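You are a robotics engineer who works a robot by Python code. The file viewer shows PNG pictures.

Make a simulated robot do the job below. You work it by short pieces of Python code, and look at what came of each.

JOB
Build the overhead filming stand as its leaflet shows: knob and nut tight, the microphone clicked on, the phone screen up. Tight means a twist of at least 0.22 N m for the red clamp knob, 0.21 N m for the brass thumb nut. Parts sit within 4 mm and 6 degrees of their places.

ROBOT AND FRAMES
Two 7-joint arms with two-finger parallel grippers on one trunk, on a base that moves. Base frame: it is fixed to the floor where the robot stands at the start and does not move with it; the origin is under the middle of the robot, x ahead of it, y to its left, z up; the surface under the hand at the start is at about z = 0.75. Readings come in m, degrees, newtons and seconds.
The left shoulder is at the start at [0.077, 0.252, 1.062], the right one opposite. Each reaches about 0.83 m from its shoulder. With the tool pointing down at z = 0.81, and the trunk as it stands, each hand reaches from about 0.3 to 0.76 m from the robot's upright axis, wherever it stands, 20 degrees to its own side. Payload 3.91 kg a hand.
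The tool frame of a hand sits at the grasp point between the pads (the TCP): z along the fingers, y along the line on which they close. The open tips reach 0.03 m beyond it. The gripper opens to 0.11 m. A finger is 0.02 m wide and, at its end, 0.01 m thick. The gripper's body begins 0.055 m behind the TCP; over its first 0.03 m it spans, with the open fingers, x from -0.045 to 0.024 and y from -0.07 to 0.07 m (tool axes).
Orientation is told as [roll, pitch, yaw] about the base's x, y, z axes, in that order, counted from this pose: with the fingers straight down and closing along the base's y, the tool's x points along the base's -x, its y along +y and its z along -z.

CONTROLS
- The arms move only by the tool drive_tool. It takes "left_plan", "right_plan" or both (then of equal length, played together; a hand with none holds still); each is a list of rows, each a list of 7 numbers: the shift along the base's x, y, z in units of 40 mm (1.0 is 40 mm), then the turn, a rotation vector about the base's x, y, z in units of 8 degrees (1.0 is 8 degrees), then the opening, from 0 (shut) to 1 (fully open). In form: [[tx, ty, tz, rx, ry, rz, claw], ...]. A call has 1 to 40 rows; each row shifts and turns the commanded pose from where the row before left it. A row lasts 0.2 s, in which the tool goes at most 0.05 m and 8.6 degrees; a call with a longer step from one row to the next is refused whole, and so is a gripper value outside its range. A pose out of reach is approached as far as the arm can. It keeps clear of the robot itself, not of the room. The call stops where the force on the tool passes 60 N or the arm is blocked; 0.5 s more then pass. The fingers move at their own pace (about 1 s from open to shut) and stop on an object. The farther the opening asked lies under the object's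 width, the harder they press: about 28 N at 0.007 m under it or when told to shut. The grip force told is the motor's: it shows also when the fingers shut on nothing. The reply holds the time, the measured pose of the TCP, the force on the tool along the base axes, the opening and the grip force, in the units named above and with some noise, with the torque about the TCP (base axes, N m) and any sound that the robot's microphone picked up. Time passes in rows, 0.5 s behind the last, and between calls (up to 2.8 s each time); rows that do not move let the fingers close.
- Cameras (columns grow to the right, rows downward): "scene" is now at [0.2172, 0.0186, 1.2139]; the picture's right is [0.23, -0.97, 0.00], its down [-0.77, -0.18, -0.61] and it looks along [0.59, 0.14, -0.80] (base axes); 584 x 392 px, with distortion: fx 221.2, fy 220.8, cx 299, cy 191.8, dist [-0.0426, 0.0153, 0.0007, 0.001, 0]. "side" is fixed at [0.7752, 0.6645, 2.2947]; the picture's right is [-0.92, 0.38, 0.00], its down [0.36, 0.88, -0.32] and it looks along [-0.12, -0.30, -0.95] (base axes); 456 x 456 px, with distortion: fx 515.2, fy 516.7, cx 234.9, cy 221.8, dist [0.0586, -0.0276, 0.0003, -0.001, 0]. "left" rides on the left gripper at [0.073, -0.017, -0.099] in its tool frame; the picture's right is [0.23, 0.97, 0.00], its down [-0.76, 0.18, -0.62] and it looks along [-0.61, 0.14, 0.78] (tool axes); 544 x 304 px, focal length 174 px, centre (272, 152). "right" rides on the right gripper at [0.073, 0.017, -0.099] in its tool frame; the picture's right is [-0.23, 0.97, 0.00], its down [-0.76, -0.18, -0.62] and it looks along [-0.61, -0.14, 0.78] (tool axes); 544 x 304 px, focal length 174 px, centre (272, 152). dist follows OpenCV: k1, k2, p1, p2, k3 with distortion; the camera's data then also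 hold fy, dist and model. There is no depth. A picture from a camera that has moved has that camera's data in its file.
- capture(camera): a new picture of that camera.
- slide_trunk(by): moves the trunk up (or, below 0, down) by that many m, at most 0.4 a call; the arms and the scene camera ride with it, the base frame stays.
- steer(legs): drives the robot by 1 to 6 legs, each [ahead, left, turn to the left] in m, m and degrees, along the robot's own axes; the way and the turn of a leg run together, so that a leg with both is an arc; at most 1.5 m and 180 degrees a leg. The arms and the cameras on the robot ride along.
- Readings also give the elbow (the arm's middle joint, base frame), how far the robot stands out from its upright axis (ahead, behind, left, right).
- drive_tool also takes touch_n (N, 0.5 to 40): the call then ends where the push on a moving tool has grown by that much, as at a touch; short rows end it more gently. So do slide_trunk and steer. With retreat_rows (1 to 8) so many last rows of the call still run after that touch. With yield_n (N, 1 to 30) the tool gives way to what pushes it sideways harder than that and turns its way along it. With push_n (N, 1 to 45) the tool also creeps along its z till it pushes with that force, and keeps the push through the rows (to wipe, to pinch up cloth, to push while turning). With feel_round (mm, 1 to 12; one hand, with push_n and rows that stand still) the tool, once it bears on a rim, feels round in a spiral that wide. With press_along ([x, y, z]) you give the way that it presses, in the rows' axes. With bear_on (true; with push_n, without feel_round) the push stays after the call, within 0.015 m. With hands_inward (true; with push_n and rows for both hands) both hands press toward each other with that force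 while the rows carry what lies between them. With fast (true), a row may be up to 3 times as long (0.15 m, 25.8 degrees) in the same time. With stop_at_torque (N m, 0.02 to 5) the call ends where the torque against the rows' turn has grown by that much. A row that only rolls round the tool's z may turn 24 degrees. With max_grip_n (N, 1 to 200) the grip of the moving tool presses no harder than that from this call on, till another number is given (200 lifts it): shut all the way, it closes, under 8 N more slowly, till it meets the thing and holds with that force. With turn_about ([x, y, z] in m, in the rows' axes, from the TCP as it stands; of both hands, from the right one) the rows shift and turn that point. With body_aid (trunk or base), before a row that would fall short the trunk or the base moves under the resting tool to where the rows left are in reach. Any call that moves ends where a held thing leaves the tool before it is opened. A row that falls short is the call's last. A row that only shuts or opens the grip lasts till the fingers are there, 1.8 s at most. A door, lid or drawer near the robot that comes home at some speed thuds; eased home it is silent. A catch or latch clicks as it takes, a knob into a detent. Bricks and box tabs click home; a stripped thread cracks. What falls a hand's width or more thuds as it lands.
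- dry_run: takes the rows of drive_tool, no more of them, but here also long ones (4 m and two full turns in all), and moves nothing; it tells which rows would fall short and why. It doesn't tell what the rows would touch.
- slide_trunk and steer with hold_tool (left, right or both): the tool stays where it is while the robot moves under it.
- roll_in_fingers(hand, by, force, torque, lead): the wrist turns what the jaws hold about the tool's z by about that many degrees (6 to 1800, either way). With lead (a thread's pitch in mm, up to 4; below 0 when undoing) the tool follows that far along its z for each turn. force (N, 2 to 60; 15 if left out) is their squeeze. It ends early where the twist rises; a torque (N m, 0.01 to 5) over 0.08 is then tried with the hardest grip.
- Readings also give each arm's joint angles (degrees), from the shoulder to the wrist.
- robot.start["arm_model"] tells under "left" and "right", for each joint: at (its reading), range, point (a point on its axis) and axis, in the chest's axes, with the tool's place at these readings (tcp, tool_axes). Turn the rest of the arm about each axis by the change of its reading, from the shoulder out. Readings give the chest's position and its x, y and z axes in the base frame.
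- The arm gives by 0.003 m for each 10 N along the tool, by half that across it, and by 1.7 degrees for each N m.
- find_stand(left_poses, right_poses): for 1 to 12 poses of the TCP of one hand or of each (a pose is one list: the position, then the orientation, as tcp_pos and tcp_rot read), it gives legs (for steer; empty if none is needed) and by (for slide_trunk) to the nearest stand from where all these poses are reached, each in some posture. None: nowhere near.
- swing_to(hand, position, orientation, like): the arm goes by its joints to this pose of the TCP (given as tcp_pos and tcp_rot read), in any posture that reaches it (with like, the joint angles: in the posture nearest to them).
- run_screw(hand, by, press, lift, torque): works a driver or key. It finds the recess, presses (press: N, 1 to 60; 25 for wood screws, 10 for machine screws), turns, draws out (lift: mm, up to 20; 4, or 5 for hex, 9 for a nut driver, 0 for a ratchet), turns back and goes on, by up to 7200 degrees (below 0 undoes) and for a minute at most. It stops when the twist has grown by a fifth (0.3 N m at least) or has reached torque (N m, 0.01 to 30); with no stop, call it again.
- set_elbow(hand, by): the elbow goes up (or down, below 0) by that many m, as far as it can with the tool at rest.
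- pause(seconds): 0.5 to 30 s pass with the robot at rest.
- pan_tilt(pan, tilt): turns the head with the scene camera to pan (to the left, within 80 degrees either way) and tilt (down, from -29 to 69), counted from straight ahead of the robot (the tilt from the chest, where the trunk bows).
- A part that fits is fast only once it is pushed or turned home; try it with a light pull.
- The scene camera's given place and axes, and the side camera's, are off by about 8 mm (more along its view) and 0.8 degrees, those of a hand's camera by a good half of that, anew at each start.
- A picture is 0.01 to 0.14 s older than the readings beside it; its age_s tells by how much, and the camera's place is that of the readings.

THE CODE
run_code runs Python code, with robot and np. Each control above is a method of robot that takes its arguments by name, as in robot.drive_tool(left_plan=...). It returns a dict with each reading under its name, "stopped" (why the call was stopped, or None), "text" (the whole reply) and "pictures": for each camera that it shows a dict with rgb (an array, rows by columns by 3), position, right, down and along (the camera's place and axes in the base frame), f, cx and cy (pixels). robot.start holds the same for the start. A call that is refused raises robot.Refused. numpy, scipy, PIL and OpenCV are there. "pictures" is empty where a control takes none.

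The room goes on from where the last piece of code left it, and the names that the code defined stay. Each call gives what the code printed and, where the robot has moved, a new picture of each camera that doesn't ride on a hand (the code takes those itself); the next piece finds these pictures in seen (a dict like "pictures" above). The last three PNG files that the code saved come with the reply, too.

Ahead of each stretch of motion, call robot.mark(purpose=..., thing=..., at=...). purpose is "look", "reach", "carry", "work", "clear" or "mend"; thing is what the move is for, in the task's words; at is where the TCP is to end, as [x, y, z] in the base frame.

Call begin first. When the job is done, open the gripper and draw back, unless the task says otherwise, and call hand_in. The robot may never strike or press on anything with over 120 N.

Request:
begin()

```text
The code runs in /workdir/runs/start0.
time_s: 0.0
left_tcp_pos: [0.4173, 0.3846, 1.0281]
left_tcp_rot: [0.0, 0.0, 0.1]
left_contact_force: [-0.1, -0.7, -0.4]
left_torque: [-0.01, 0.02, 0.01]
left_finger_gap: 0.1098
left_grip_force: 0.1
left_joint angles: [12.9, 116.3, 33.0, 114.2, 117.1, -89.7, 36.1]
left_elbow: [0.1529, 0.5438, 1.209]
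right_tcp_pos: [0.4984, -0.0015, 1.0156]
right_tcp_rot: [0.0, -0.1, 0.0]
right_contact_force: [-0.7, 0.4, 0.5]
right_torque: [0.0, 0.0, 0.01]
right_finger_gap: 0.1101
right_grip_force: 0.0
right_joint angles: [122.6, 7.2, -65.0, 85.4, -91.8, 115.0, -102.2]
right_elbow: [0.4101, -0.2665, 1.0773]
trunk travel left (down, up): [-0.325, 0.189]
robot x, y, heading: [0.0, -0.003, 0.0]
stands out: [0.543, 0.311, 0.623, 0.338]
chest position: [0.0619, 0.0009, 1.073]
chest axes: [[0.8457, 0.0, -0.5337], [0.0, 1.0, 0.0], [0.5337, 0.0, 0.8457]]
head pan, tilt: [13.3, 52.8]
at 0 s; pictures: scene, side
```

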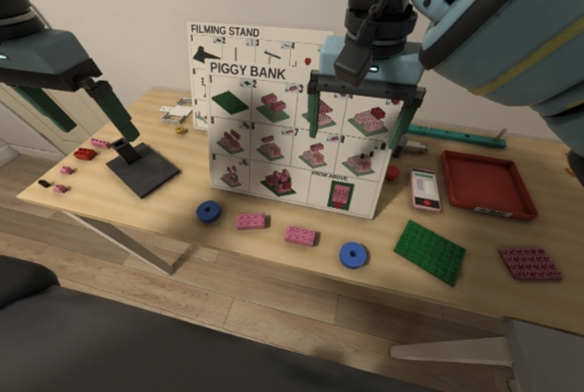

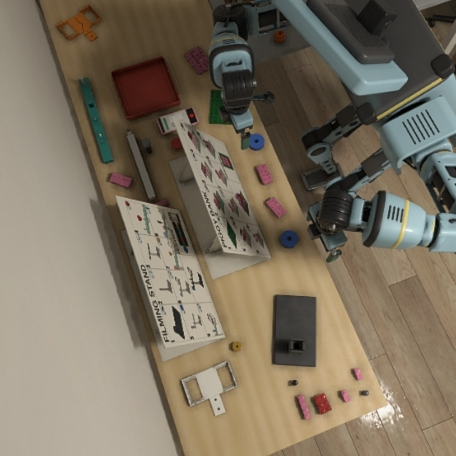

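```python
from PIL import Image
import cv2, json
print(robot.start.keys())
print(robot.start["arm_model"])
P={}
for c in ["scene","side","left","right"]:
    r=robot.capture(camera=c)
    P[c]=r["pictures"][c]
    print(c,{k:v for k,v in P[c].items() if k!='rgb'})
def save(img,name,s=1,crop=None):
    a=img['rgb'] if isinstance(img,dict) else img
    if crop: a=a[crop[1]:crop[3],crop[0]:crop[2]]
    a=cv2.resize(np.ascontiguousarray(a),None,fx=s,fy=s,interpolation=cv2.INTER_CUBIC)
    Image.fromarray(a).save(name)
save(P['side'],'side.png',3)
save(P['left'],'left.png',2)
save(P['right'],'right.png',2)
```

```text
dict_keys(['stopped', 'text', 'time_s', 'left_tcp_pos', 'left_tcp_rot', 'left_contact_force', 'left_torque', 'left_finger_gap', 'left_grip_force', 'left_joint angles', 'left_elbow', 'right_tcp_pos', 'right_tcp_rot', 'right_contact_force', 'right_torque', 'right_finger_gap', 'right_grip_force', 'right_joint angles', 'right_elbow', 'trunk travel left (down, up)', 'robot x, y, heading', 'stands out', 'chest position', 'chest axes', 'head pan, tilt', 'pictures', 'arm_model'])
{'left': {'at': [12.92, 116.3, 32.98, 114.22, 117.13, -89.71, 36.08], 'range': [[-66.0, 170.0], [-23.0, 147.0], [-147.0, 147.0], [2.0, 144.0], [-164.0, 164.0], [-115.0, 115.0], [-172.0, 172.0]], 'point': [[0.02, 0.182, 0.0], [0.02, 0.252, 0.0], [0.0101, 0.3415, 0.0431], [0.0083, 0.5431, 0.1636], [0.0818, 0.5069, 0.2256], [0.2253, 0.3841, 0.315], [0.2546, 0.3841, 0.2685]], 'axis': [[0.0, -1.0, 0.0], [0.9747, 0.0, 0.2236], [0.0991, -0.8965, -0.4319], [0.6988, 0.3717, -0.6112], [-0.6867, 0.5878, -0.4277], [-0.4969, -0.809, -0.314], [-0.534, -0.0002, 0.8455]], 'slides': [False, False, False, False, False, False, False], 'tcp': [0.3267, 0.3841, 0.1543], 'tool_axes': [[-0.8455, -0.0013, -0.534], [-0.0012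, 1.0, -0.0005], [0.534, 0.0002, -0.8455]]}, 'right': {'at': [122.63, 7.2, -65.01, 85.37, -91.8, 114.98, -102.16], 'range': [[-66.0, 170.0], [-23.0, 147.0], [-147.0, 147.0], [2.0, 144.0], [-164.0, 164.0], [-115.0, 115.0], [-172.0, 172.0]], 'point': [[0.02, -0.182, 0.0], [0.02, -0.252, 0.0], [0.1034, -0.2645, 0.0534], [0.2941, -0.2667, 0.1905], [0.3131, -0.1855, 0.2506], [0.2996, -0.0004, 0.3465], [0.329, -0.0004, 0.3]], 'axis': [[0.0, -1.0, 0.0], [0.5392, 0.0, -0.8422], [0.8356, -0.1253, 0.5349], [-0.5333, -0.4192, 0.7348], [-0.0644, 0.8862, 0.4588], [-0.8263, 0.2105, -0.5225], [0.5344, 0.0, -0.8452]], 'slides': [False, False, False, False, False, False, False], 'tcp': [0.4012, -0.0004, 0.1859], 'tool_axes': [[-0.8452, -0.0001, -0.5344], [-0.0001, 1.0, -0.0001], [0.5344, 0.0, -0.8452]]}}
scene {'position': array([0.2172, 0.0186, 1.2139]), 'right': array([ 0.2309, -0.973 ,  0.    ]), 'down': array([-0.7746, -0.1838, -0.6052]), 'along': array([ 0.5889,  0.1397, -0.7961]), 'f': 221.2, 'cx': 299.0, 'cy': 191.8, 'fy': 220.8, 'dist': array([-0.0426,  0.0153,  0.0007,  0.001 ,  0.    ]), 'model': 'radial', 'age_s': 0.031}
side {'position': array([0.7752, 0.6645, 2.2947]), 'right': array([-0.9244,  0.3814,  0.    ]), 'down': array([ 0.361 ,  0.875 , -0.3225]), 'along': array([-0.123 , -0.2981, -0.9466]), 'f': 515.2, 'cx': 234.9, 'cy': 221.8, 'fy': 516.7, 'dist': array([ 0.0586, -0.0276,  0.0003, -0.001 ,  0.    ]), 'model': 'radial', 'age_s': 0.035}
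left {'position': array([0.3463, 0.3672, 1.1281]), 'right': array([-2.290e-01,  9.734e-01,  1.000e-04]), 'down': array([0.7619, 0.1792, 0.6224]), 'along': array([ 0.6059,  0.1426, -0.7827]), 'f': 173.5, 'cx': 272.0, 'cy': 152.0, 'age_s': 0.024}
right {'position': array([0.4253, 0.0167, 1.1145]), 'right': array([0.2267, 0.974 , 0.0012]), 'down': array([ 0.7602, -0.1777,  0.6249]), 'along': array([ 0.6088, -0.1409, -0.7807]), 'f': 173.5, 'cx': 272.0, 'cy': 152.0, 'age_s': 0.038}
at 0 s; pictures: side.png, left.png, right.png
```

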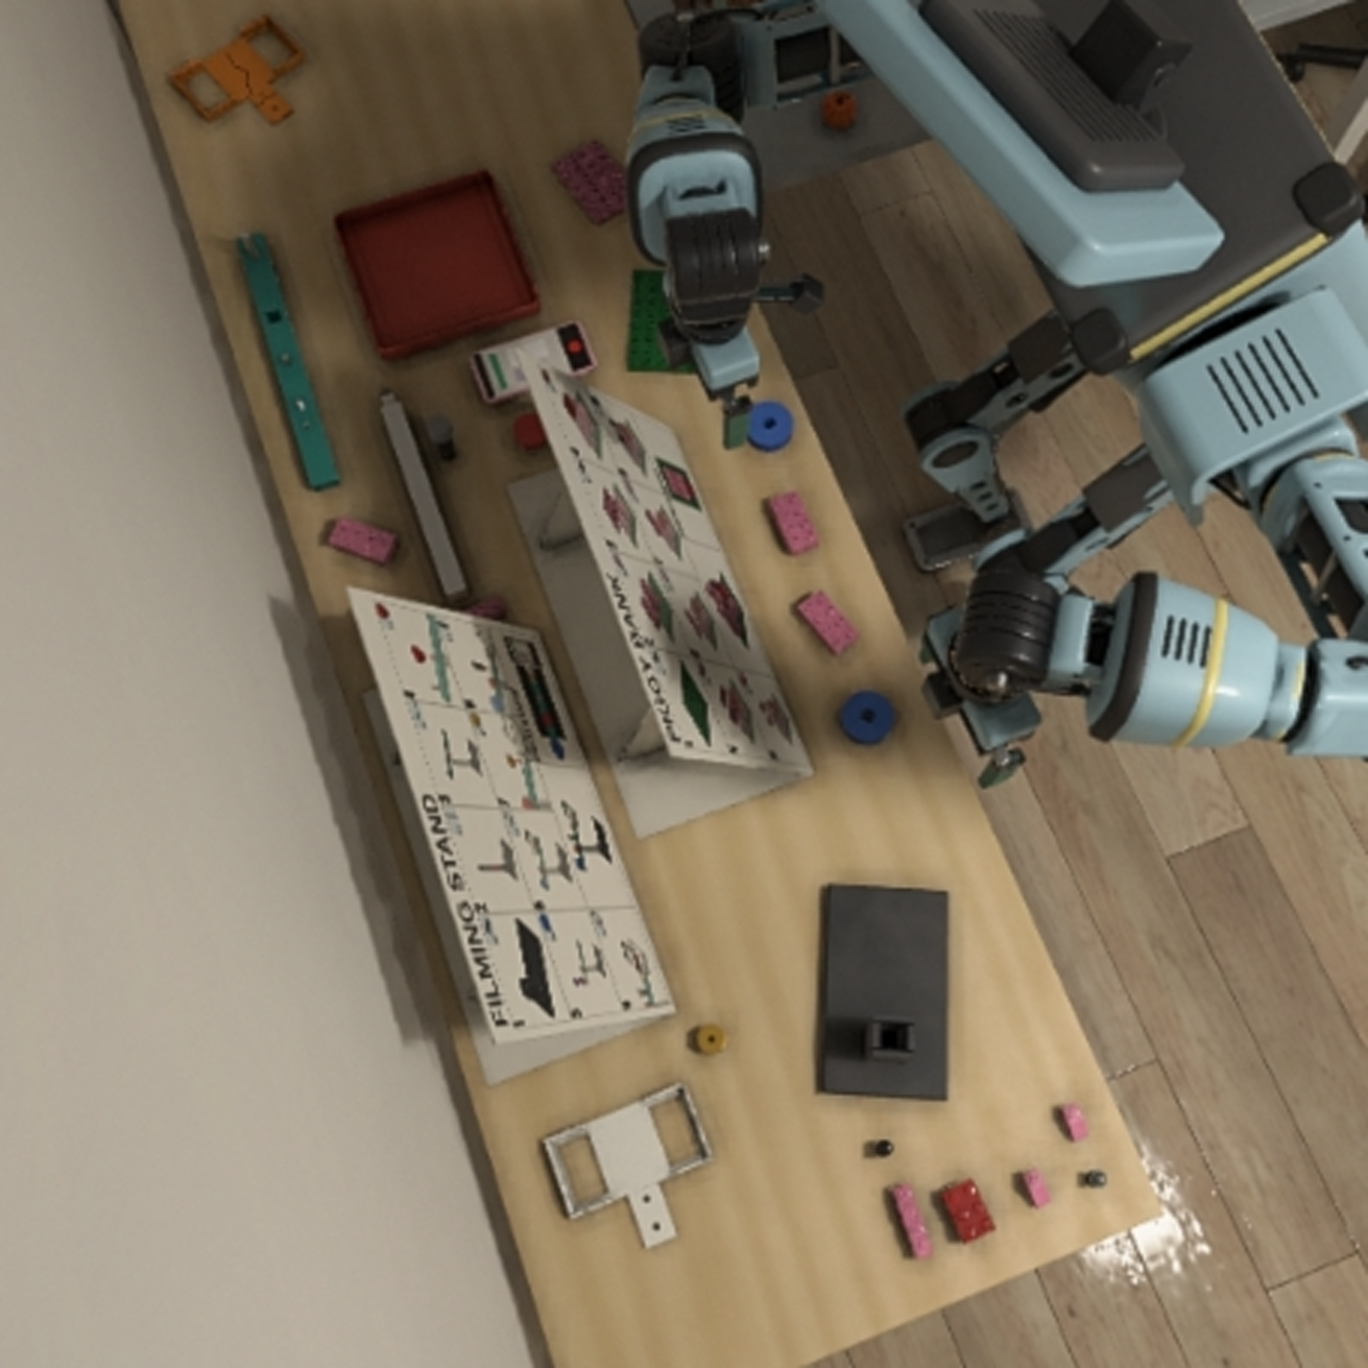

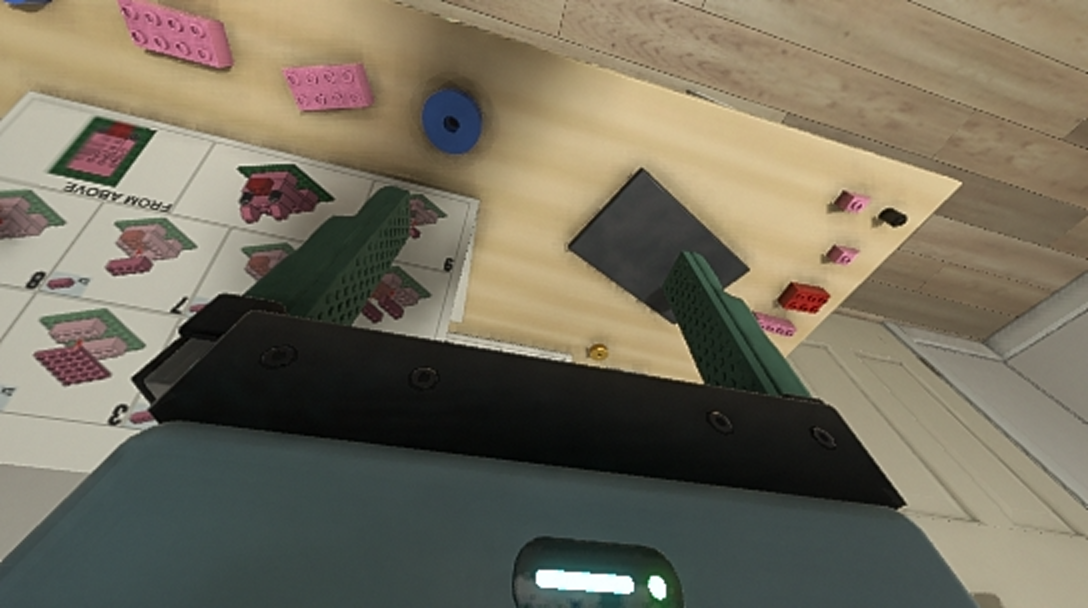

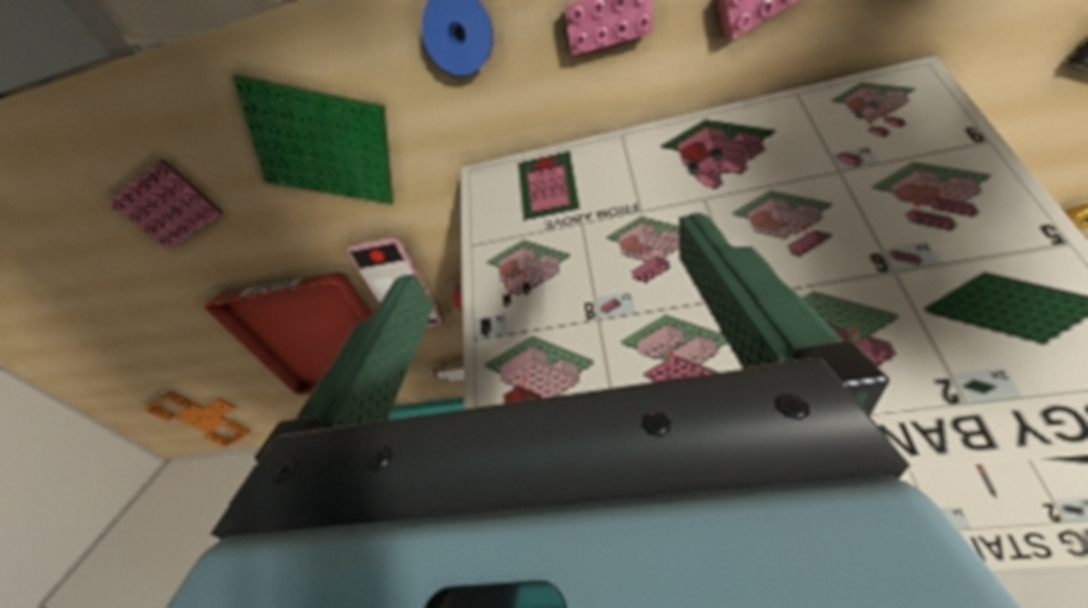

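```python
from scipy.spatial.transform import Rotation as Rot
def K(c):
    return np.array([[c['f'],0,c['cx']],[0,c.get('fy',c['f']),c['cy']],[0,0,1.]])
def D(c): return np.array(c.get('dist',np.zeros(5)),float)
def Rc(c):
    M=np.array([c['right'],c['down'],c['along']],float)
    u,s,vt=np.linalg.svd(M); return u@vt
def ray(c,uv):
    n=cv2.undistortPoints(np.array([[uv]],float),K(c),D(c))[0,0]
    d=Rc(c).T@np.array([n[0],n[1],1.]); return d/np.linalg.norm(d)
def onz(c,uv,z=0.75):
    d=ray(c,uv); p=np.array(c['position']); return p+d*(z-p[2])/d[2]
def proj(c,X):
    X=np.atleast_2d(np.array(X,float)); Y=(X-np.array(c['position']))@Rc(c).T
    uv,_=cv2.projectPoints(Y.reshape(-1,1,3),np.zeros(3),np.zeros(3),K(c),D(c)); return uv[:,0]
def tri(obs):
    A=np.zeros((3,3)); b=np.zeros(3)
    for c,uv in obs:
        d=ray(c,uv); M=np.eye(3)-np.outer(d,d); A+=M; b+=M@np.array(c['position'])
    X=np.linalg.solve(A,b)
    return X,[np.round(proj(c,X)[0]-np.array(uv),1) for c,uv in obs]
def rectify(c,o,ex,ey,w,h,res=0.001):
    # o top-left corner, ex to the right, ey down
    us,vs=np.meshgrid(np.arange(int(w/res))*res,np.arange(int(h/res))*res)
    X=np.array(o)+us[...,None]*np.array(ex)+vs[...,None]*np.array(ey)
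    uv=proj(c,X.reshape(-1,3)).reshape(us.shape+(2,)).astype(np.float32)
    return cv2.remap(np.ascontiguousarray(c['rgb']),uv[...,0],uv[...,1],cv2.INTER_CUBIC)
def topview(c,x0,x1,y0,y1,z=0.75,res=0.001,grid=0.05):
    im=rectify(c,[x1,y1,z],[0,-1,0],[-1,0,0],y1-y0,x1-x0,res).copy()
    if grid:
        for x in np.arange(np.ceil(x0/grid)*grid,x1,grid):
            r=int(round((x1-x)/res)); cv2.line(im,(0,r),(12,r),(0,255,255),1); cv2.putText(im,f"{x:.2f}",(14,r+4),0,0.4,(0,0,255),1)
        for y in np.arange(np.ceil(y0/grid)*grid,y1,grid):
            q=int(round((y1-y)/res)); cv2.line(im,(q,0),(q,12),(0,255,255),1); cv2.putText(im,f"{y:.2f}",(q-14,24),0,0.4,(0,0,255),1)
    return im
np.set_printoptions(precision=4,suppress=True)
S=P['side'];C=P['scene']
Image.fromarray(topview(S,0.25,1.15,-0.7,0.95,res=0.001,grid=0.1)).save('top_side.png')
save(C,'scene.png',3)
def s3(u,v): return ((u+.5)/3-.5,(v+.5)/3-.5)
print('film TL',tri([(S,s3(497,1043)),(C,(187.5,22))]))
print('piggy TL',tri([(S,s3(672,756)),(C,(205,57))]))
print('piggy BL',tri([(S,s3(812,771)),(C,(210,188))]))
print('blue1',tri([(S,s3(867,716)),(C,(208,209))]))
print('blue2',tri([(S,s3(770,424)),(C,(353.5,254))]))
print('nut',tri([(S,s3(710,1039)),(C,(181,129))]))
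for n,uv in dict(fBL=(677,1012),fBR=(540,630),pBR=(672,427)).items(): print(n,onz(S,s3(*uv)))
```

```text
film TL (array([0.8818, 0.4976, 1.0212]), [array([1.9, 1.2]), array([ 1.8, -0.6])])
piggy TL (array([0.6658, 0.3288, 1.0217]), [array([0.7, 0.4]), array([ 0.9, -0.3])])
piggy BL (array([0.5153, 0.3288, 0.7575]), [array([1. , 0.4]), array([ 1.2, -0.6])])
blue1 (array([0.4443, 0.2972, 0.7701]), [array([-0.1, -0. ]), array([-0.2,  0.1])])
blue2 (array([ 0.4077, -0.0474,  0.7784]), [array([-0.7, -0.7]), array([-1.5,  0.5])])
nut (array([0.7147, 0.5359, 0.7664]), [array([0.9, 0.3]), array([ 0.8, -0.3])])
fBL [0.7362 0.4966 0.75  ]
fBR [0.7218 0.0731 0.75  ]
pBR [ 0.5021 -0.0957  0.75  ]
at 0 s; pictures: top_side.png, scene.png
```

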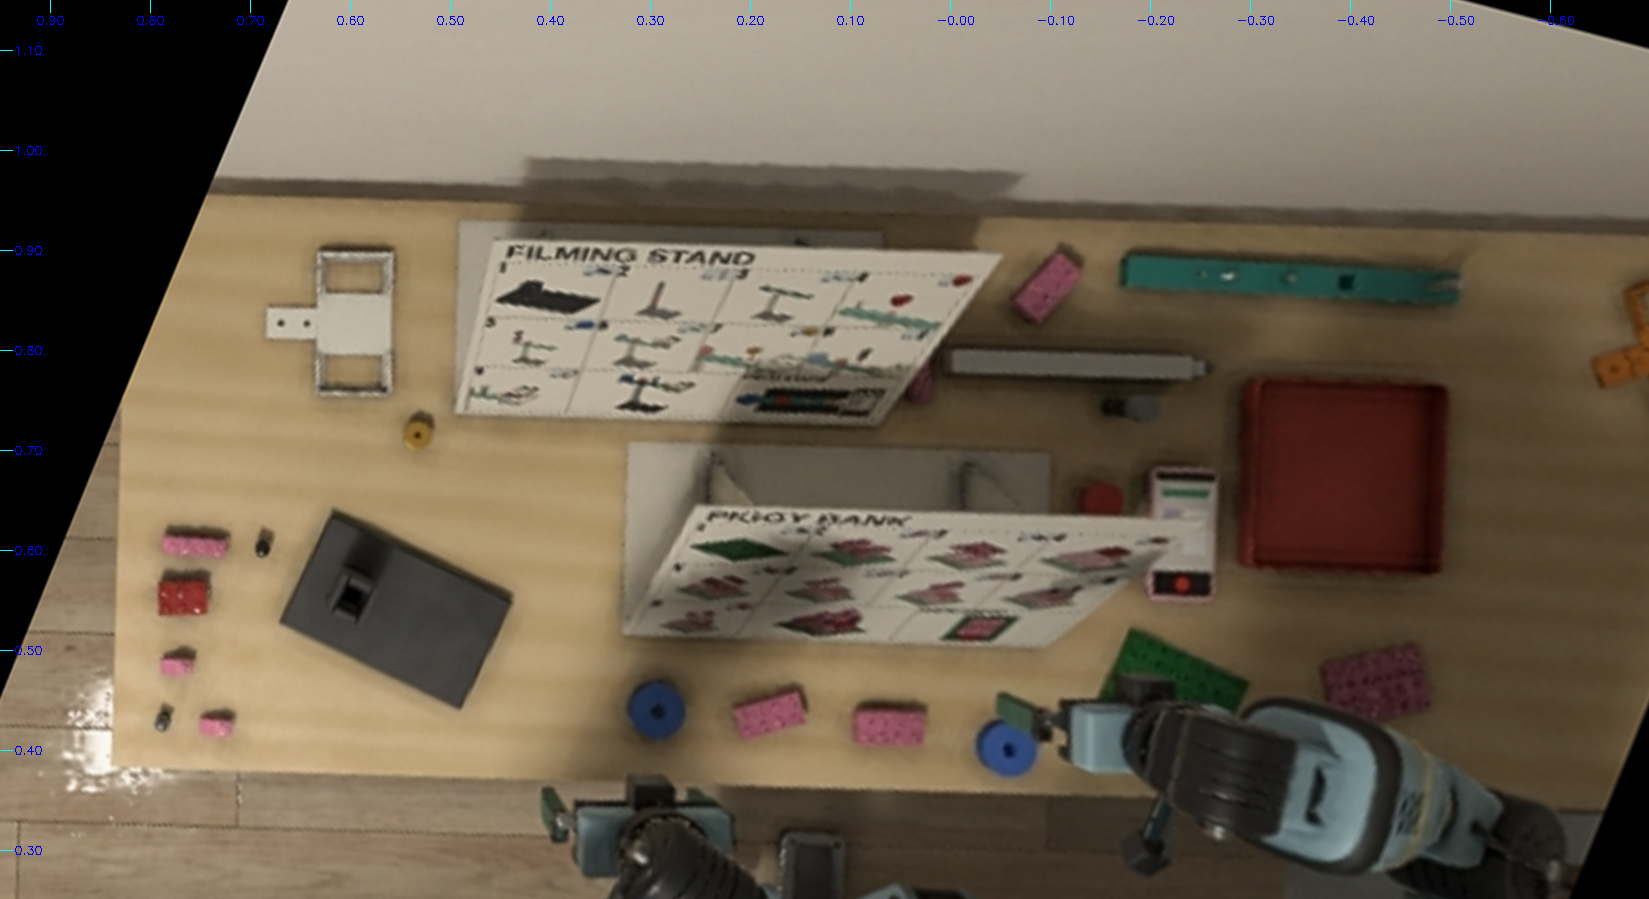

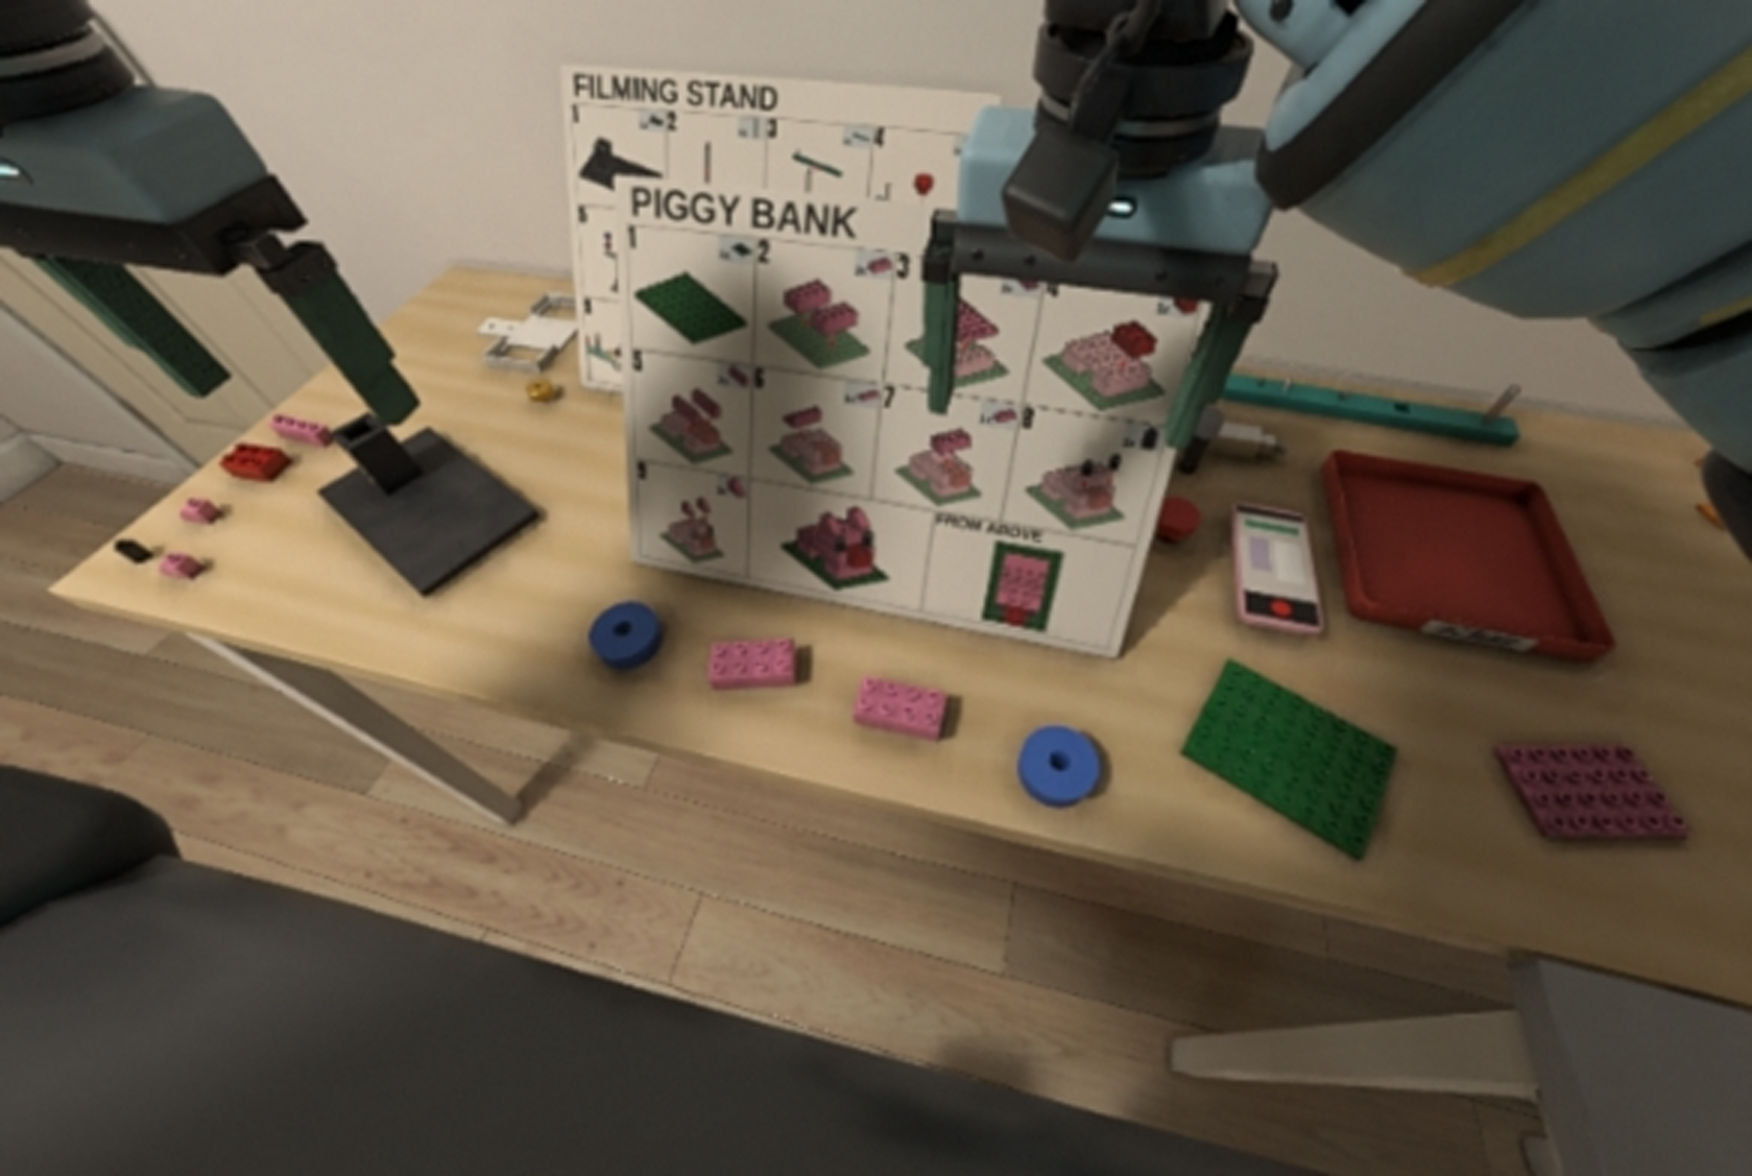

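```python
def avg(cam,n=8):
    acc=None
    for i in range(n):
        c=robot.capture(camera=cam)['pictures'][cam]
        acc=c['rgb'].astype(float) if acc is None else acc+c['rgb']
    c=dict(c); c['rgb']=np.clip(acc/n,0,255).astype(np.uint8); return c
S=avg('side',16); S0=S
src=np.float32([s3(497,1043),s3(349,588),s3(540,630),s3(677,1012)])
W,H=1680,1200
Hm=cv2.getPerspectiveTransform(src,np.float32([[0,0],[W,0],[W,H],[0,H]]))
Image.fromarray(cv2.warpPerspective(S['rgb'],Hm,(W,H),flags=cv2.INTER_LANCZOS4)).save('leaf.png')
Image.fromarray(topview(S,0.45,1.0,-0.85,0.05,res=0.0006,grid=0.05)).save('t1.png')
print(robot.capture(camera='side')['text'])
```

```text
taken
at 0 s; pictures: leaf.png, t1.png
```

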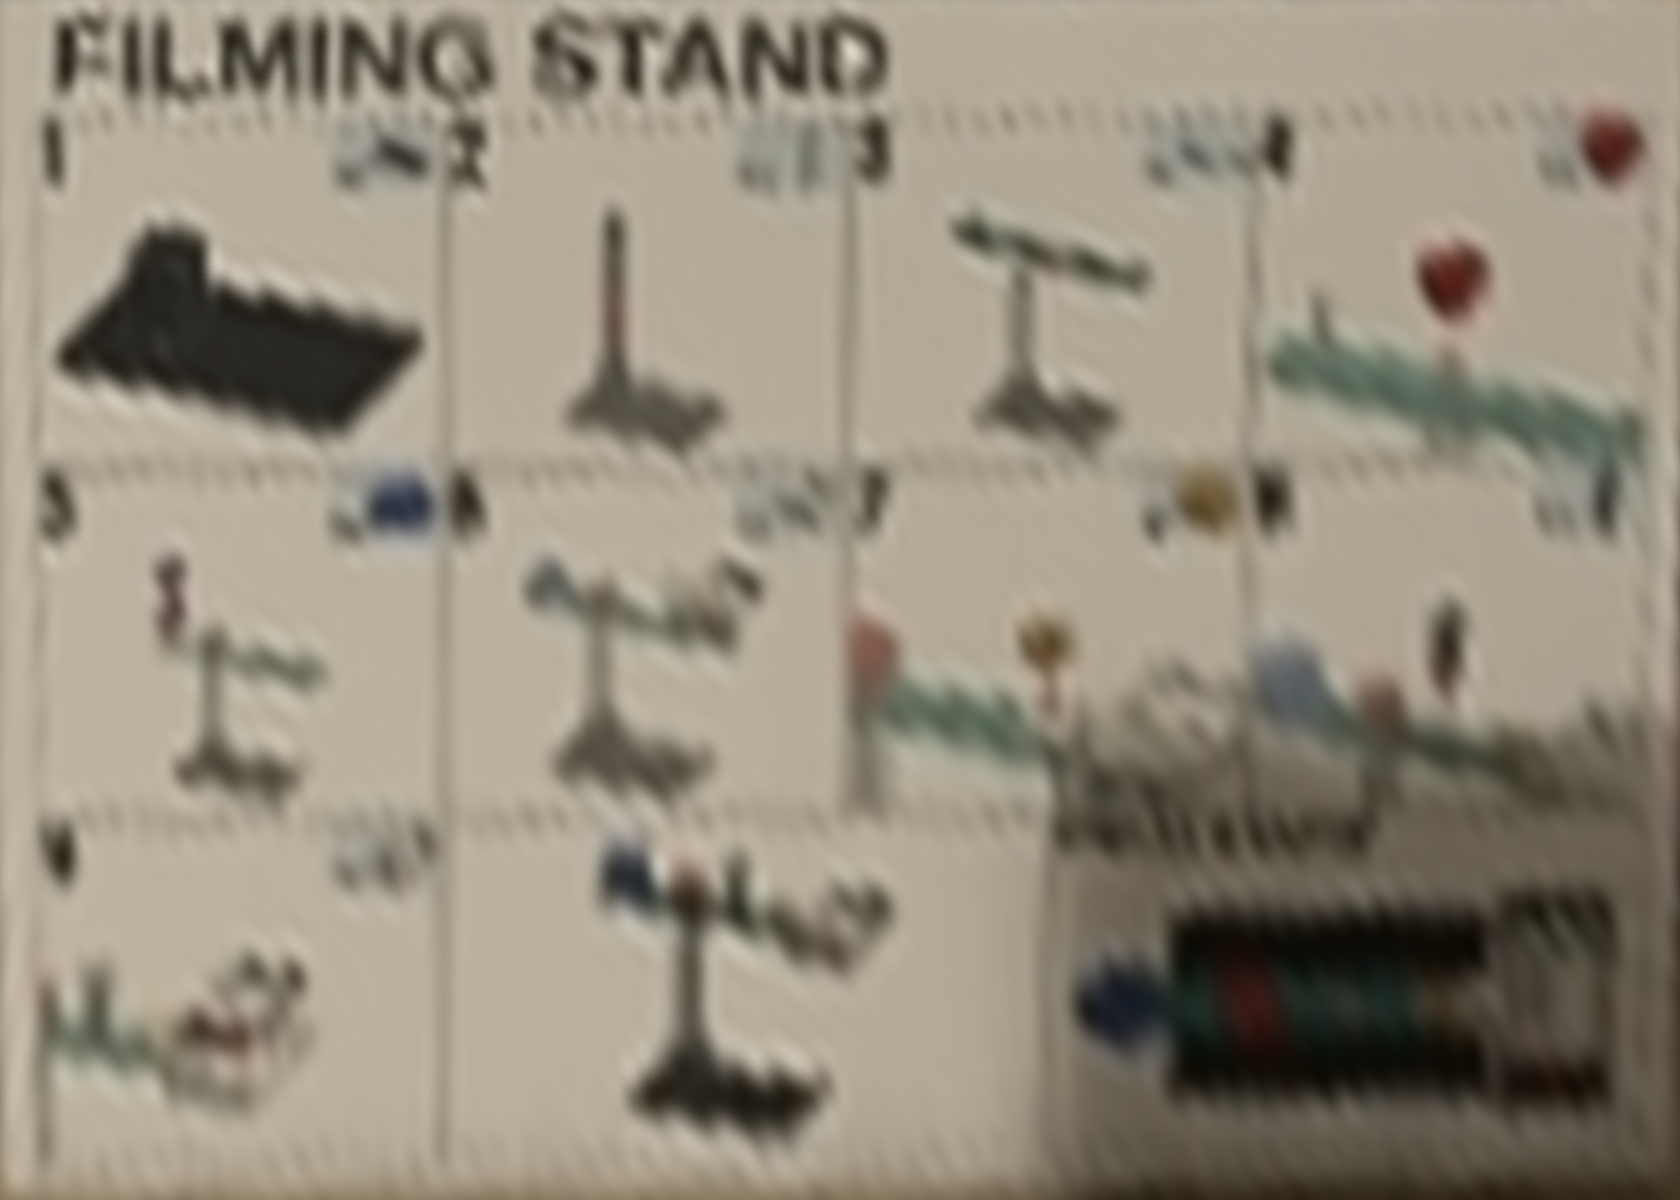

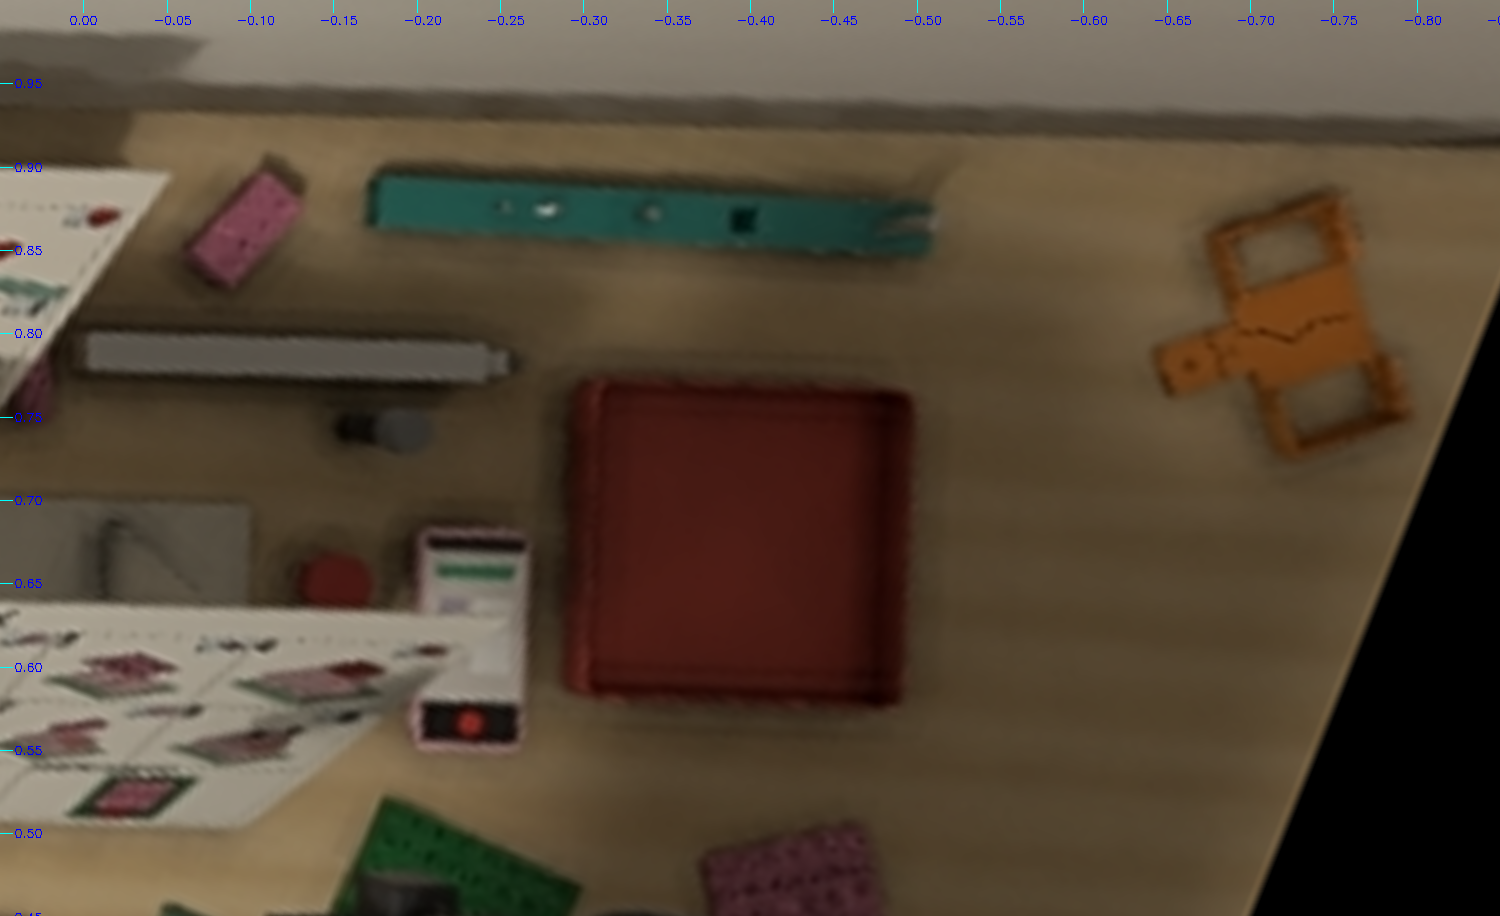

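```python
R0=np.diag([-1.,1,-1])
def Rt(rpy): return Rot.from_euler('xyz',rpy,degrees=True).as_matrix()@R0
def rpy(R): return Rot.from_matrix(R@R0.T).as_euler('xyz',degrees=True)
for z in (0.45,0.6,0.7,0.75): print(z,'stool corner',onz(C,s3(1515,958),z), onz(S,s3(930,145),z), onz(S,s3(745,190),z))
print('leg foot',onz(C,s3(1175,1055),0.0),'table leg',onz(C,s3(515,822),0))
print('toe',onz(S,s3(912,545),0.03),'knee',onz(S,s3(910,420),0.4))
print(robot.find_stand(right_poses=[[0.787,-0.17,0.765,0,0,90]]))
print(robot.find_stand(right_poses=[[0.787,-0.17,0.765,0,0,-90]]))
print(robot.find_stand(right_poses=[[0.87,-0.36,0.765,0,0,90]]))
r=robot.dry_run(right_plan=[[0,-5,0,0,0,5,1],[6,0,-4,0,0,5,1]])
print(r)
save(S,'side.png',5,(170,0,400,200))
```

```text
0.45 stool corner [ 0.4498 -0.5754  0.45  ] [-0.0539 -0.5131  0.45  ] [ 0.2164 -0.5451  0.45  ]
0.6 stool corner [ 0.4042 -0.4587  0.6   ] [ 0.0135 -0.4173  0.6   ] [ 0.2618 -0.4468  0.6   ]
0.7 stool corner [ 0.3737 -0.381   0.7   ] [ 0.0585 -0.3535  0.7   ] [ 0.2921 -0.3812  0.7   ]
0.75 stool corner [ 0.3585 -0.3421  0.75  ] [ 0.0809 -0.3216  0.75  ] [ 0.3072 -0.3484  0.75  ]
leg foot [ 0.3304 -0.382   0.    ] table leg [0.4079 0.7801 0.    ]
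toe [ 0.1004 -0.1115  0.03  ] knee [ 0.1356 -0.1535  0.4   ]
{'stopped': None, 'text': 'legs: [[0.225, 0.0, 0.0]]\nby: 0.0', 'legs': [[0.225, 0.0, 0.0]], 'by': 0.0, 'pictures': {}}
{'stopped': None, 'text': 'legs: [[0.225, 0.0, 0.0]]\nby: 0.0', 'legs': [[0.225, 0.0, 0.0]], 'by': 0.0, 'pictures': {}}
{'stopped': None, 'text': 'legs: [[0.3, 0.0, 0.0]]\nby: 0.0', 'legs': [[0.3, 0.0, 0.0]], 'by': 0.0, 'pictures': {}}
{'stopped': None, 'text': 'right hand would fall short: row 2 (row 2: joint 7 at its end (1 is at the shoulder); short by 0.226 m and 32.0 degrees; no clear posture reaches the last pose from here; it does with the base 0.1 m ahead and 0.0 to the left; it does with the tool turned by [-5.0, -30.0, 0.0] degrees about the base axes; with body_aid the robot looks for a place from which the rows are in reach)', 'right hand would fall short': 'row 2 (row 2: joint 7 at its end (1 is at the shoulder); short by 0.226 m and 32.0 degrees; no clear posture reaches the last pose from here; it does with the base 0.1 m ahead and 0.0 to the left; it does with the tool turned by [-5.0, -30.0, 0.0] degrees about the base axes; with body_aid the robot looks for a place from which the rows are in reach)', 'pictures': {}}
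at 0 s; pictures: scene, side, side.png
```

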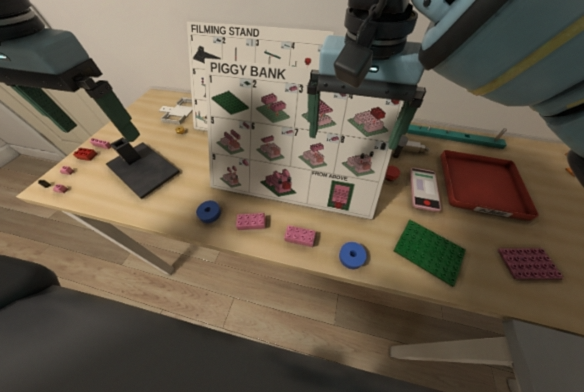

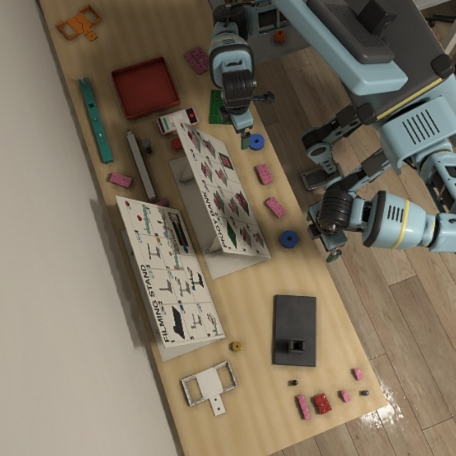

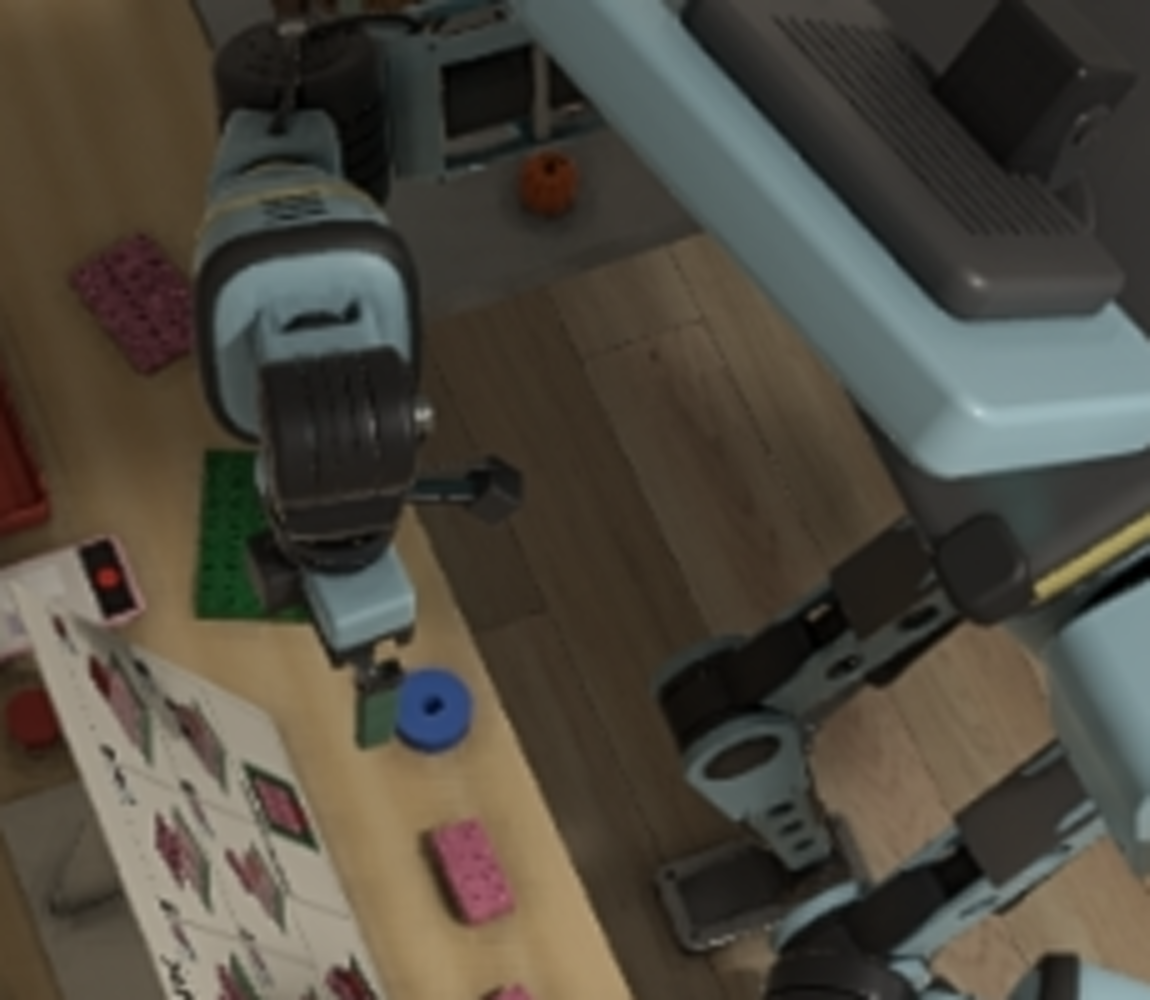

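```python
from scipy.optimize import least_squares
AM=robot.start['arm_model']
ST=dict(robot.start)
def upd(r):
    global ST
    for k,v in r.items():
        if k not in('pictures','text'): ST[k]=v
    return r
def chest(st=None,dx=0,dy=0):
    st=st or ST
    return np.array(st['chest position'])+[dx,dy,0],np.array(st['chest axes']).T
def fk(h,q,ch):
    m=AM[h]; R=np.eye(3); t=np.zeros(3); pts=[]
    for i in range(7):
        p=np.array(m['point'][i]); a=np.array(m['axis'][i]); a=a/np.linalg.norm(a)
        pts.append(R@p+t)
        Ri=Rot.from_rotvec(a*np.radians(q[i]-m['at'][i])).as_matrix()
        t=t+R@(p-Ri@p); R=R@Ri
    cp,cR=ch
    return cp+cR@(R@np.array(m['tcp'])+t), cR@R@np.array(m['tool_axes']).T, np.array([cp+cR@x for x in pts])
for h in('left','right'):
    p,R,pts=fk(h,ST[h+'_joint angles'],chest()); print(p,rpy(R),pts[3],pts[5],pts[1])
def ik(h,p,R,ch,q0,w=0.02):
    lo,hi=np.array(AM[h]['range']).T
    def f(q):
        a,b,_=fk(h,q,ch)
        return np.r_[(a-p)*1000,Rot.from_matrix(b@R.T).as_rotvec()*300,w*(q-q0)]
    s=least_squares(f,np.clip(q0,lo+2.1,hi-2.1),bounds=(lo+2,hi-2))
    return s.x,np.linalg.norm(s.fun[:6])
def axes(z,x):
    z=np.array(z,float); z/=np.linalg.norm(z); x=np.array(x,float); x=x-z*(x@z); x/=np.linalg.norm(x)
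    return np.array([x,np.cross(z,x),z]).T
def Rz(d): return Rot.from_euler('z',d,degrees=True).as_matrix()
def Rx(d): return Rot.from_euler('x',d,degrees=True).as_matrix()
def Ry(d): return Rot.from_euler('y',d,degrees=True).as_matrix()
rng=np.random.default_rng(0)
def iks(h,p,R,ch,n=12):
    lo,hi=np.array(AM[h]['range']).T; out=[]
    for i in range(n):
        q0=np.array(ST[h+'_joint angles']) if i==0 else rng.uniform(lo,hi)*0.8
        q,e=ik(h,np.array(p),R,ch,q0)
        if e<2: out.append((q,fk(h,q,ch)[2][3]))
    return out
q0=np.array(ST['right_joint angles'])
for t in (30,):
  for sg in (1,-1):
    R=axes([0,np.sin(np.radians(t)),-np.cos(np.radians(t))],[0,sg,0])
    print('pick',t,sg,rpy(R))
    for q,e in iks('right',[0.787,-0.18,0.785],R,chest(dx=0.2),6): print('  ',q.round(0),e.round(2))
    for yaw,dy in((155,0.45),(65,0.7)):
        R2=Rz(yaw)@Rx(-90)@R
        print(' place',yaw,rpy(R2))
        for q,e in iks('right',[0.55,0.6,0.97],R2,chest(dx=0.1,dy=dy),6): print('     ',q.round(0),e.round(2))
```

```text
[0.4207 0.3851 1.0292] [ 0.0221 -0.0518  0.1032] [0.1563 0.544  1.2069] [0.4206 0.385  1.2192] [0.0788 0.2529 1.0623]
[0.5003 0.0005 1.0159] [-0.0123 -0.0288  0.0741] [ 0.4123 -0.2658  1.077 ] [0.5001 0.0005 1.206 ] [ 0.0788 -0.2511  1.0623]
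pick 30 1 [  0.  30. -90.]
   [ 88.  36. -54.  82. -94.  81. -55.] [ 0.52 -0.43  0.92]
   [ 131.   37. -124.   82.  133.  -46.  112.] [ 0.56 -0.43  1.09]
   [  71.    8.   -6.   82. -136.  113.  -70.] [ 0.51 -0.3   0.82]
   [-60. 139.  73.  82. 118. -54. 119.] [ 0.55 -0.45  1.04]
   [  78.   28.  -35.   82. -107.   93.  -57.] [ 0.51 -0.39  0.87]
 place 155 [ -0. -60.  65.]
      [ 107.   13.  -75.  115. -135.   57. -140.] [0.5  0.15 0.98]
      [  89.    5.  -58.  115. -139.   72. -157.] [0.47 0.2  0.89]
      [ 100.   10.  -69.  115. -136.   63. -146.] [0.49 0.17 0.95]
      [ 130.   14.  -97.  115. -137.   40. -117.] [0.51 0.15 1.1 ]
      [ 62. -21. -35. 115.  22. -93. -11.] [0.35 0.33 0.81]
 place 65 [  0. -60. -25.]
      [ 146.   14. -108.  133. -119.  113.  -41.] [0.49 0.4  1.18]
      [ 146.   14. -108.  133.   61. -113.  139.] [0.49 0.4  1.18]
      [  54.  -19.  -41.  133.  119.  113. -160.] [0.31 0.58 0.78]
pick 30 -1 [  0. -30.  90.]
   [  71.   13.  -12.   82.   51. -109.  -66.] [ 0.51 -0.32  0.83]
   [ 141.   28. -145.   82.  -20.   39.   95.] [ 0.57 -0.39  1.14]
   [ 90.  37. -57.  82.  87. -79. -55.] [ 0.52 -0.43  0.92]
 place 155 [   0.   60. -115.]
      [  66.  -16.  -38.  115. -154.   90.   -4.] [0.37 0.31 0.81]
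      [  62.  -21.  -35.  115. -158.   93.  -11.] [0.35 0.33 0.81]
      [ 62. -21. -35. 115.  22. -93. 169.] [0.35 0.33 0.81]
      [ 62. -21. -35. 115.  22. -93. 169.] [0.35 0.33 0.81]
      [ 132.   14.  -99.  115. -137.   38.   66.] [0.5  0.15 1.11]
 place 65 [  0.  60. 155.]
      [ 146.   14. -108.  133. -119.  113.  139.] [0.49 0.4  1.18]
      [ 146.   14. -108.  133. -119.  113.  139.] [0.49 0.4  1.18]
at 0 s; pictures: none, as the robot has not moved
```

```python
from scipy.interpolate import CubicSpline, PchipInterpolator
from scipy.spatial.transform import Slerp
GAP={'left':1.0,'right':1.0}
def pose(h): return np.array(ST[h+'_tcp_pos'],float),Rt(ST[h+'_tcp_rot'])
def path(h,wps,vmax=0.04,wmax=7.0,start=None):
    # wps: list of (pos,R or None,claw or None) -> dense smooth path, parametrised by 'rows at full speed'
    p0,Ra=start or pose(h); ps=[p0];Rs=[Ra];gs=[GAP[h]]
    for p,R,g in wps:
        ps.append(np.array(ps[-1] if p is None else p,float));Rs.append(Rs[-1] if R is None else R);gs.append(gs[-1] if g is None else g)
    s=[0]
    for i in range(1,len(ps)):
        s.append(s[-1]+max(np.linalg.norm(ps[i]-ps[i-1])/vmax,np.degrees(Rot.from_matrix(Rs[i]@Rs[i-1].T).magnitude())/wmax,1e-2))
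    s=np.array(s); T=s[-1]; s=s/T
    fp=PchipInterpolator(s,np.array(ps)); fR=Slerp(s,Rot.from_matrix(np.array(Rs)))
    return (lambda u:(fp(u),fR(u).as_matrix(),float(np.interp(u,s,gs)))),T
def prof(n,ramp=2):
    v=np.array([min(1,(i+1)/(ramp+1),(n-i)/(ramp+1)) for i in range(n)]); return np.clip(np.r_[0,np.cumsum(v)/v.sum()],0,1)
def mkrows(f,n,ramp=2):
    u=prof(n,ramp); Q=[f(x) for x in u]; rows=[]
    for a,b in zip(Q[:-1],Q[1:]):
        rows.append(list((b[0]-a[0])/0.04)+list(np.degrees(Rot.from_matrix(b[1]@a[1].T).as_rotvec())/8)+[float(np.clip(b[2],0,1))])
    return [[float(x) for x in r] for r in rows]
def plan(left=None,right=None,vmax=0.04,wmax=7.0,ramp=2,n=None):
    F={h:path(h,w,vmax,wmax) for h,w in(('left',left),('right',right)) if w}
    n=n or int(np.ceil(max(T for f,T in F.values())))+ramp
    while True:
        out={h+'_plan':mkrows(f,n,ramp) for h,(f,T) in F.items()}
        A=np.concatenate([np.array(v) for v in out.values()])
        if np.linalg.norm(A[:,:3],axis=1).max()<1.22 and np.linalg.norm(A[:,3:6],axis=1).max()<1.06: return out
        n+=1
def show(r,hs=('left','right')):
    print('t',r.get('time_s'),'stopped:',r['stopped'],'base',r.get('robot x, y, heading'),'trunk',r.get('trunk travel left (down, up)'))
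    for h in hs:
        print(' ',h,r[h+'_tcp_pos'],r[h+'_tcp_rot'],'F',r[h+'_contact_force'],'T',r[h+'_torque'],'gap',r[h+'_finger_gap'],r[h+'_grip_force'],'q',r[h+'_joint angles'],'el',r[h+'_elbow'])
    known=set(robot.start.keys())
    for k in r:
        if k not in known: print('  +',k,':',r[k])
def drive(pl,hs=None,**kw):
    r=upd(robot.drive_tool(**pl,**kw))
    for k,v in pl.items(): GAP[k[:-5]]=v[-1][6]
    show(r,hs or [k[:-5] for k in pl]); return r
def dry(pl):
    print({k:len(v) for k,v in pl.items()},robot.dry_run(**pl)['text'])
V={}
def snap(tag,cams=('scene','left','right'),n=3):
    for c in cams:
        v=avg(c,n)
        if c in('left','right'): v['tcp']=pose(c); v['gap']=ST[c+'_finger_gap']
        v['cam']=c; v['st']={k:x for k,x in ST.items() if k!='arm_model'}; V[tag+'_'+c]=v
snap('0',('scene','side','left','right'),6)
Rpost=Rt([0,30,-91])
pl=plan(left=[([0.365,0.39,1.028],None,None)],right=[([0.52,-0.15,1.02],Rt([0,12,-45]),None),([0.587,-0.30,0.995],Rpost,0.6)])
dry(pl)
robot.mark(purpose='reach',thing='post',at=[0.787,-0.19,0.785])
r=drive(pl)
snap('1')
save(V['1_scene'],'a.png',3); save(V['1_right'],'b.png',2)
```

```text
{'left_plan': 16, 'right_plan': 16} every row is in reach
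t 3.9 stopped: None base [0.0, -0.003, 0.0] trunk [-0.325, 0.189]
  left [0.3666, 0.3879, 1.0281] [0.0, 0.0, 0.1] F [0.4, 0.5, 0.6] T [0.02, 0.03, 0.01] gap 0.1098 0.0 q [23.4, 106.7, 29.3, 123.6, 115.0, -96.9, 40.8] el [0.1177, 0.5661, 1.1693]
  right [0.5872, -0.2998, 0.9962] [0.1, 30.0, -90.9] F [0.8, -0.3, -0.5] T [0.0, -0.01, 0.03] gap 0.0659 0.1 q [123.9, 51.7, -75.9, 77.4, -65.8, 90.8, -59.7] el [0.3052, -0.4981, 1.0802]
  + left joints allow a turn about the tool's z of : [210.0, -150.0]
  + right joints allow a turn about the tool's z of : [240.0, -110.0]
at 4 s; pictures: scene, side, a.png, b.png
```

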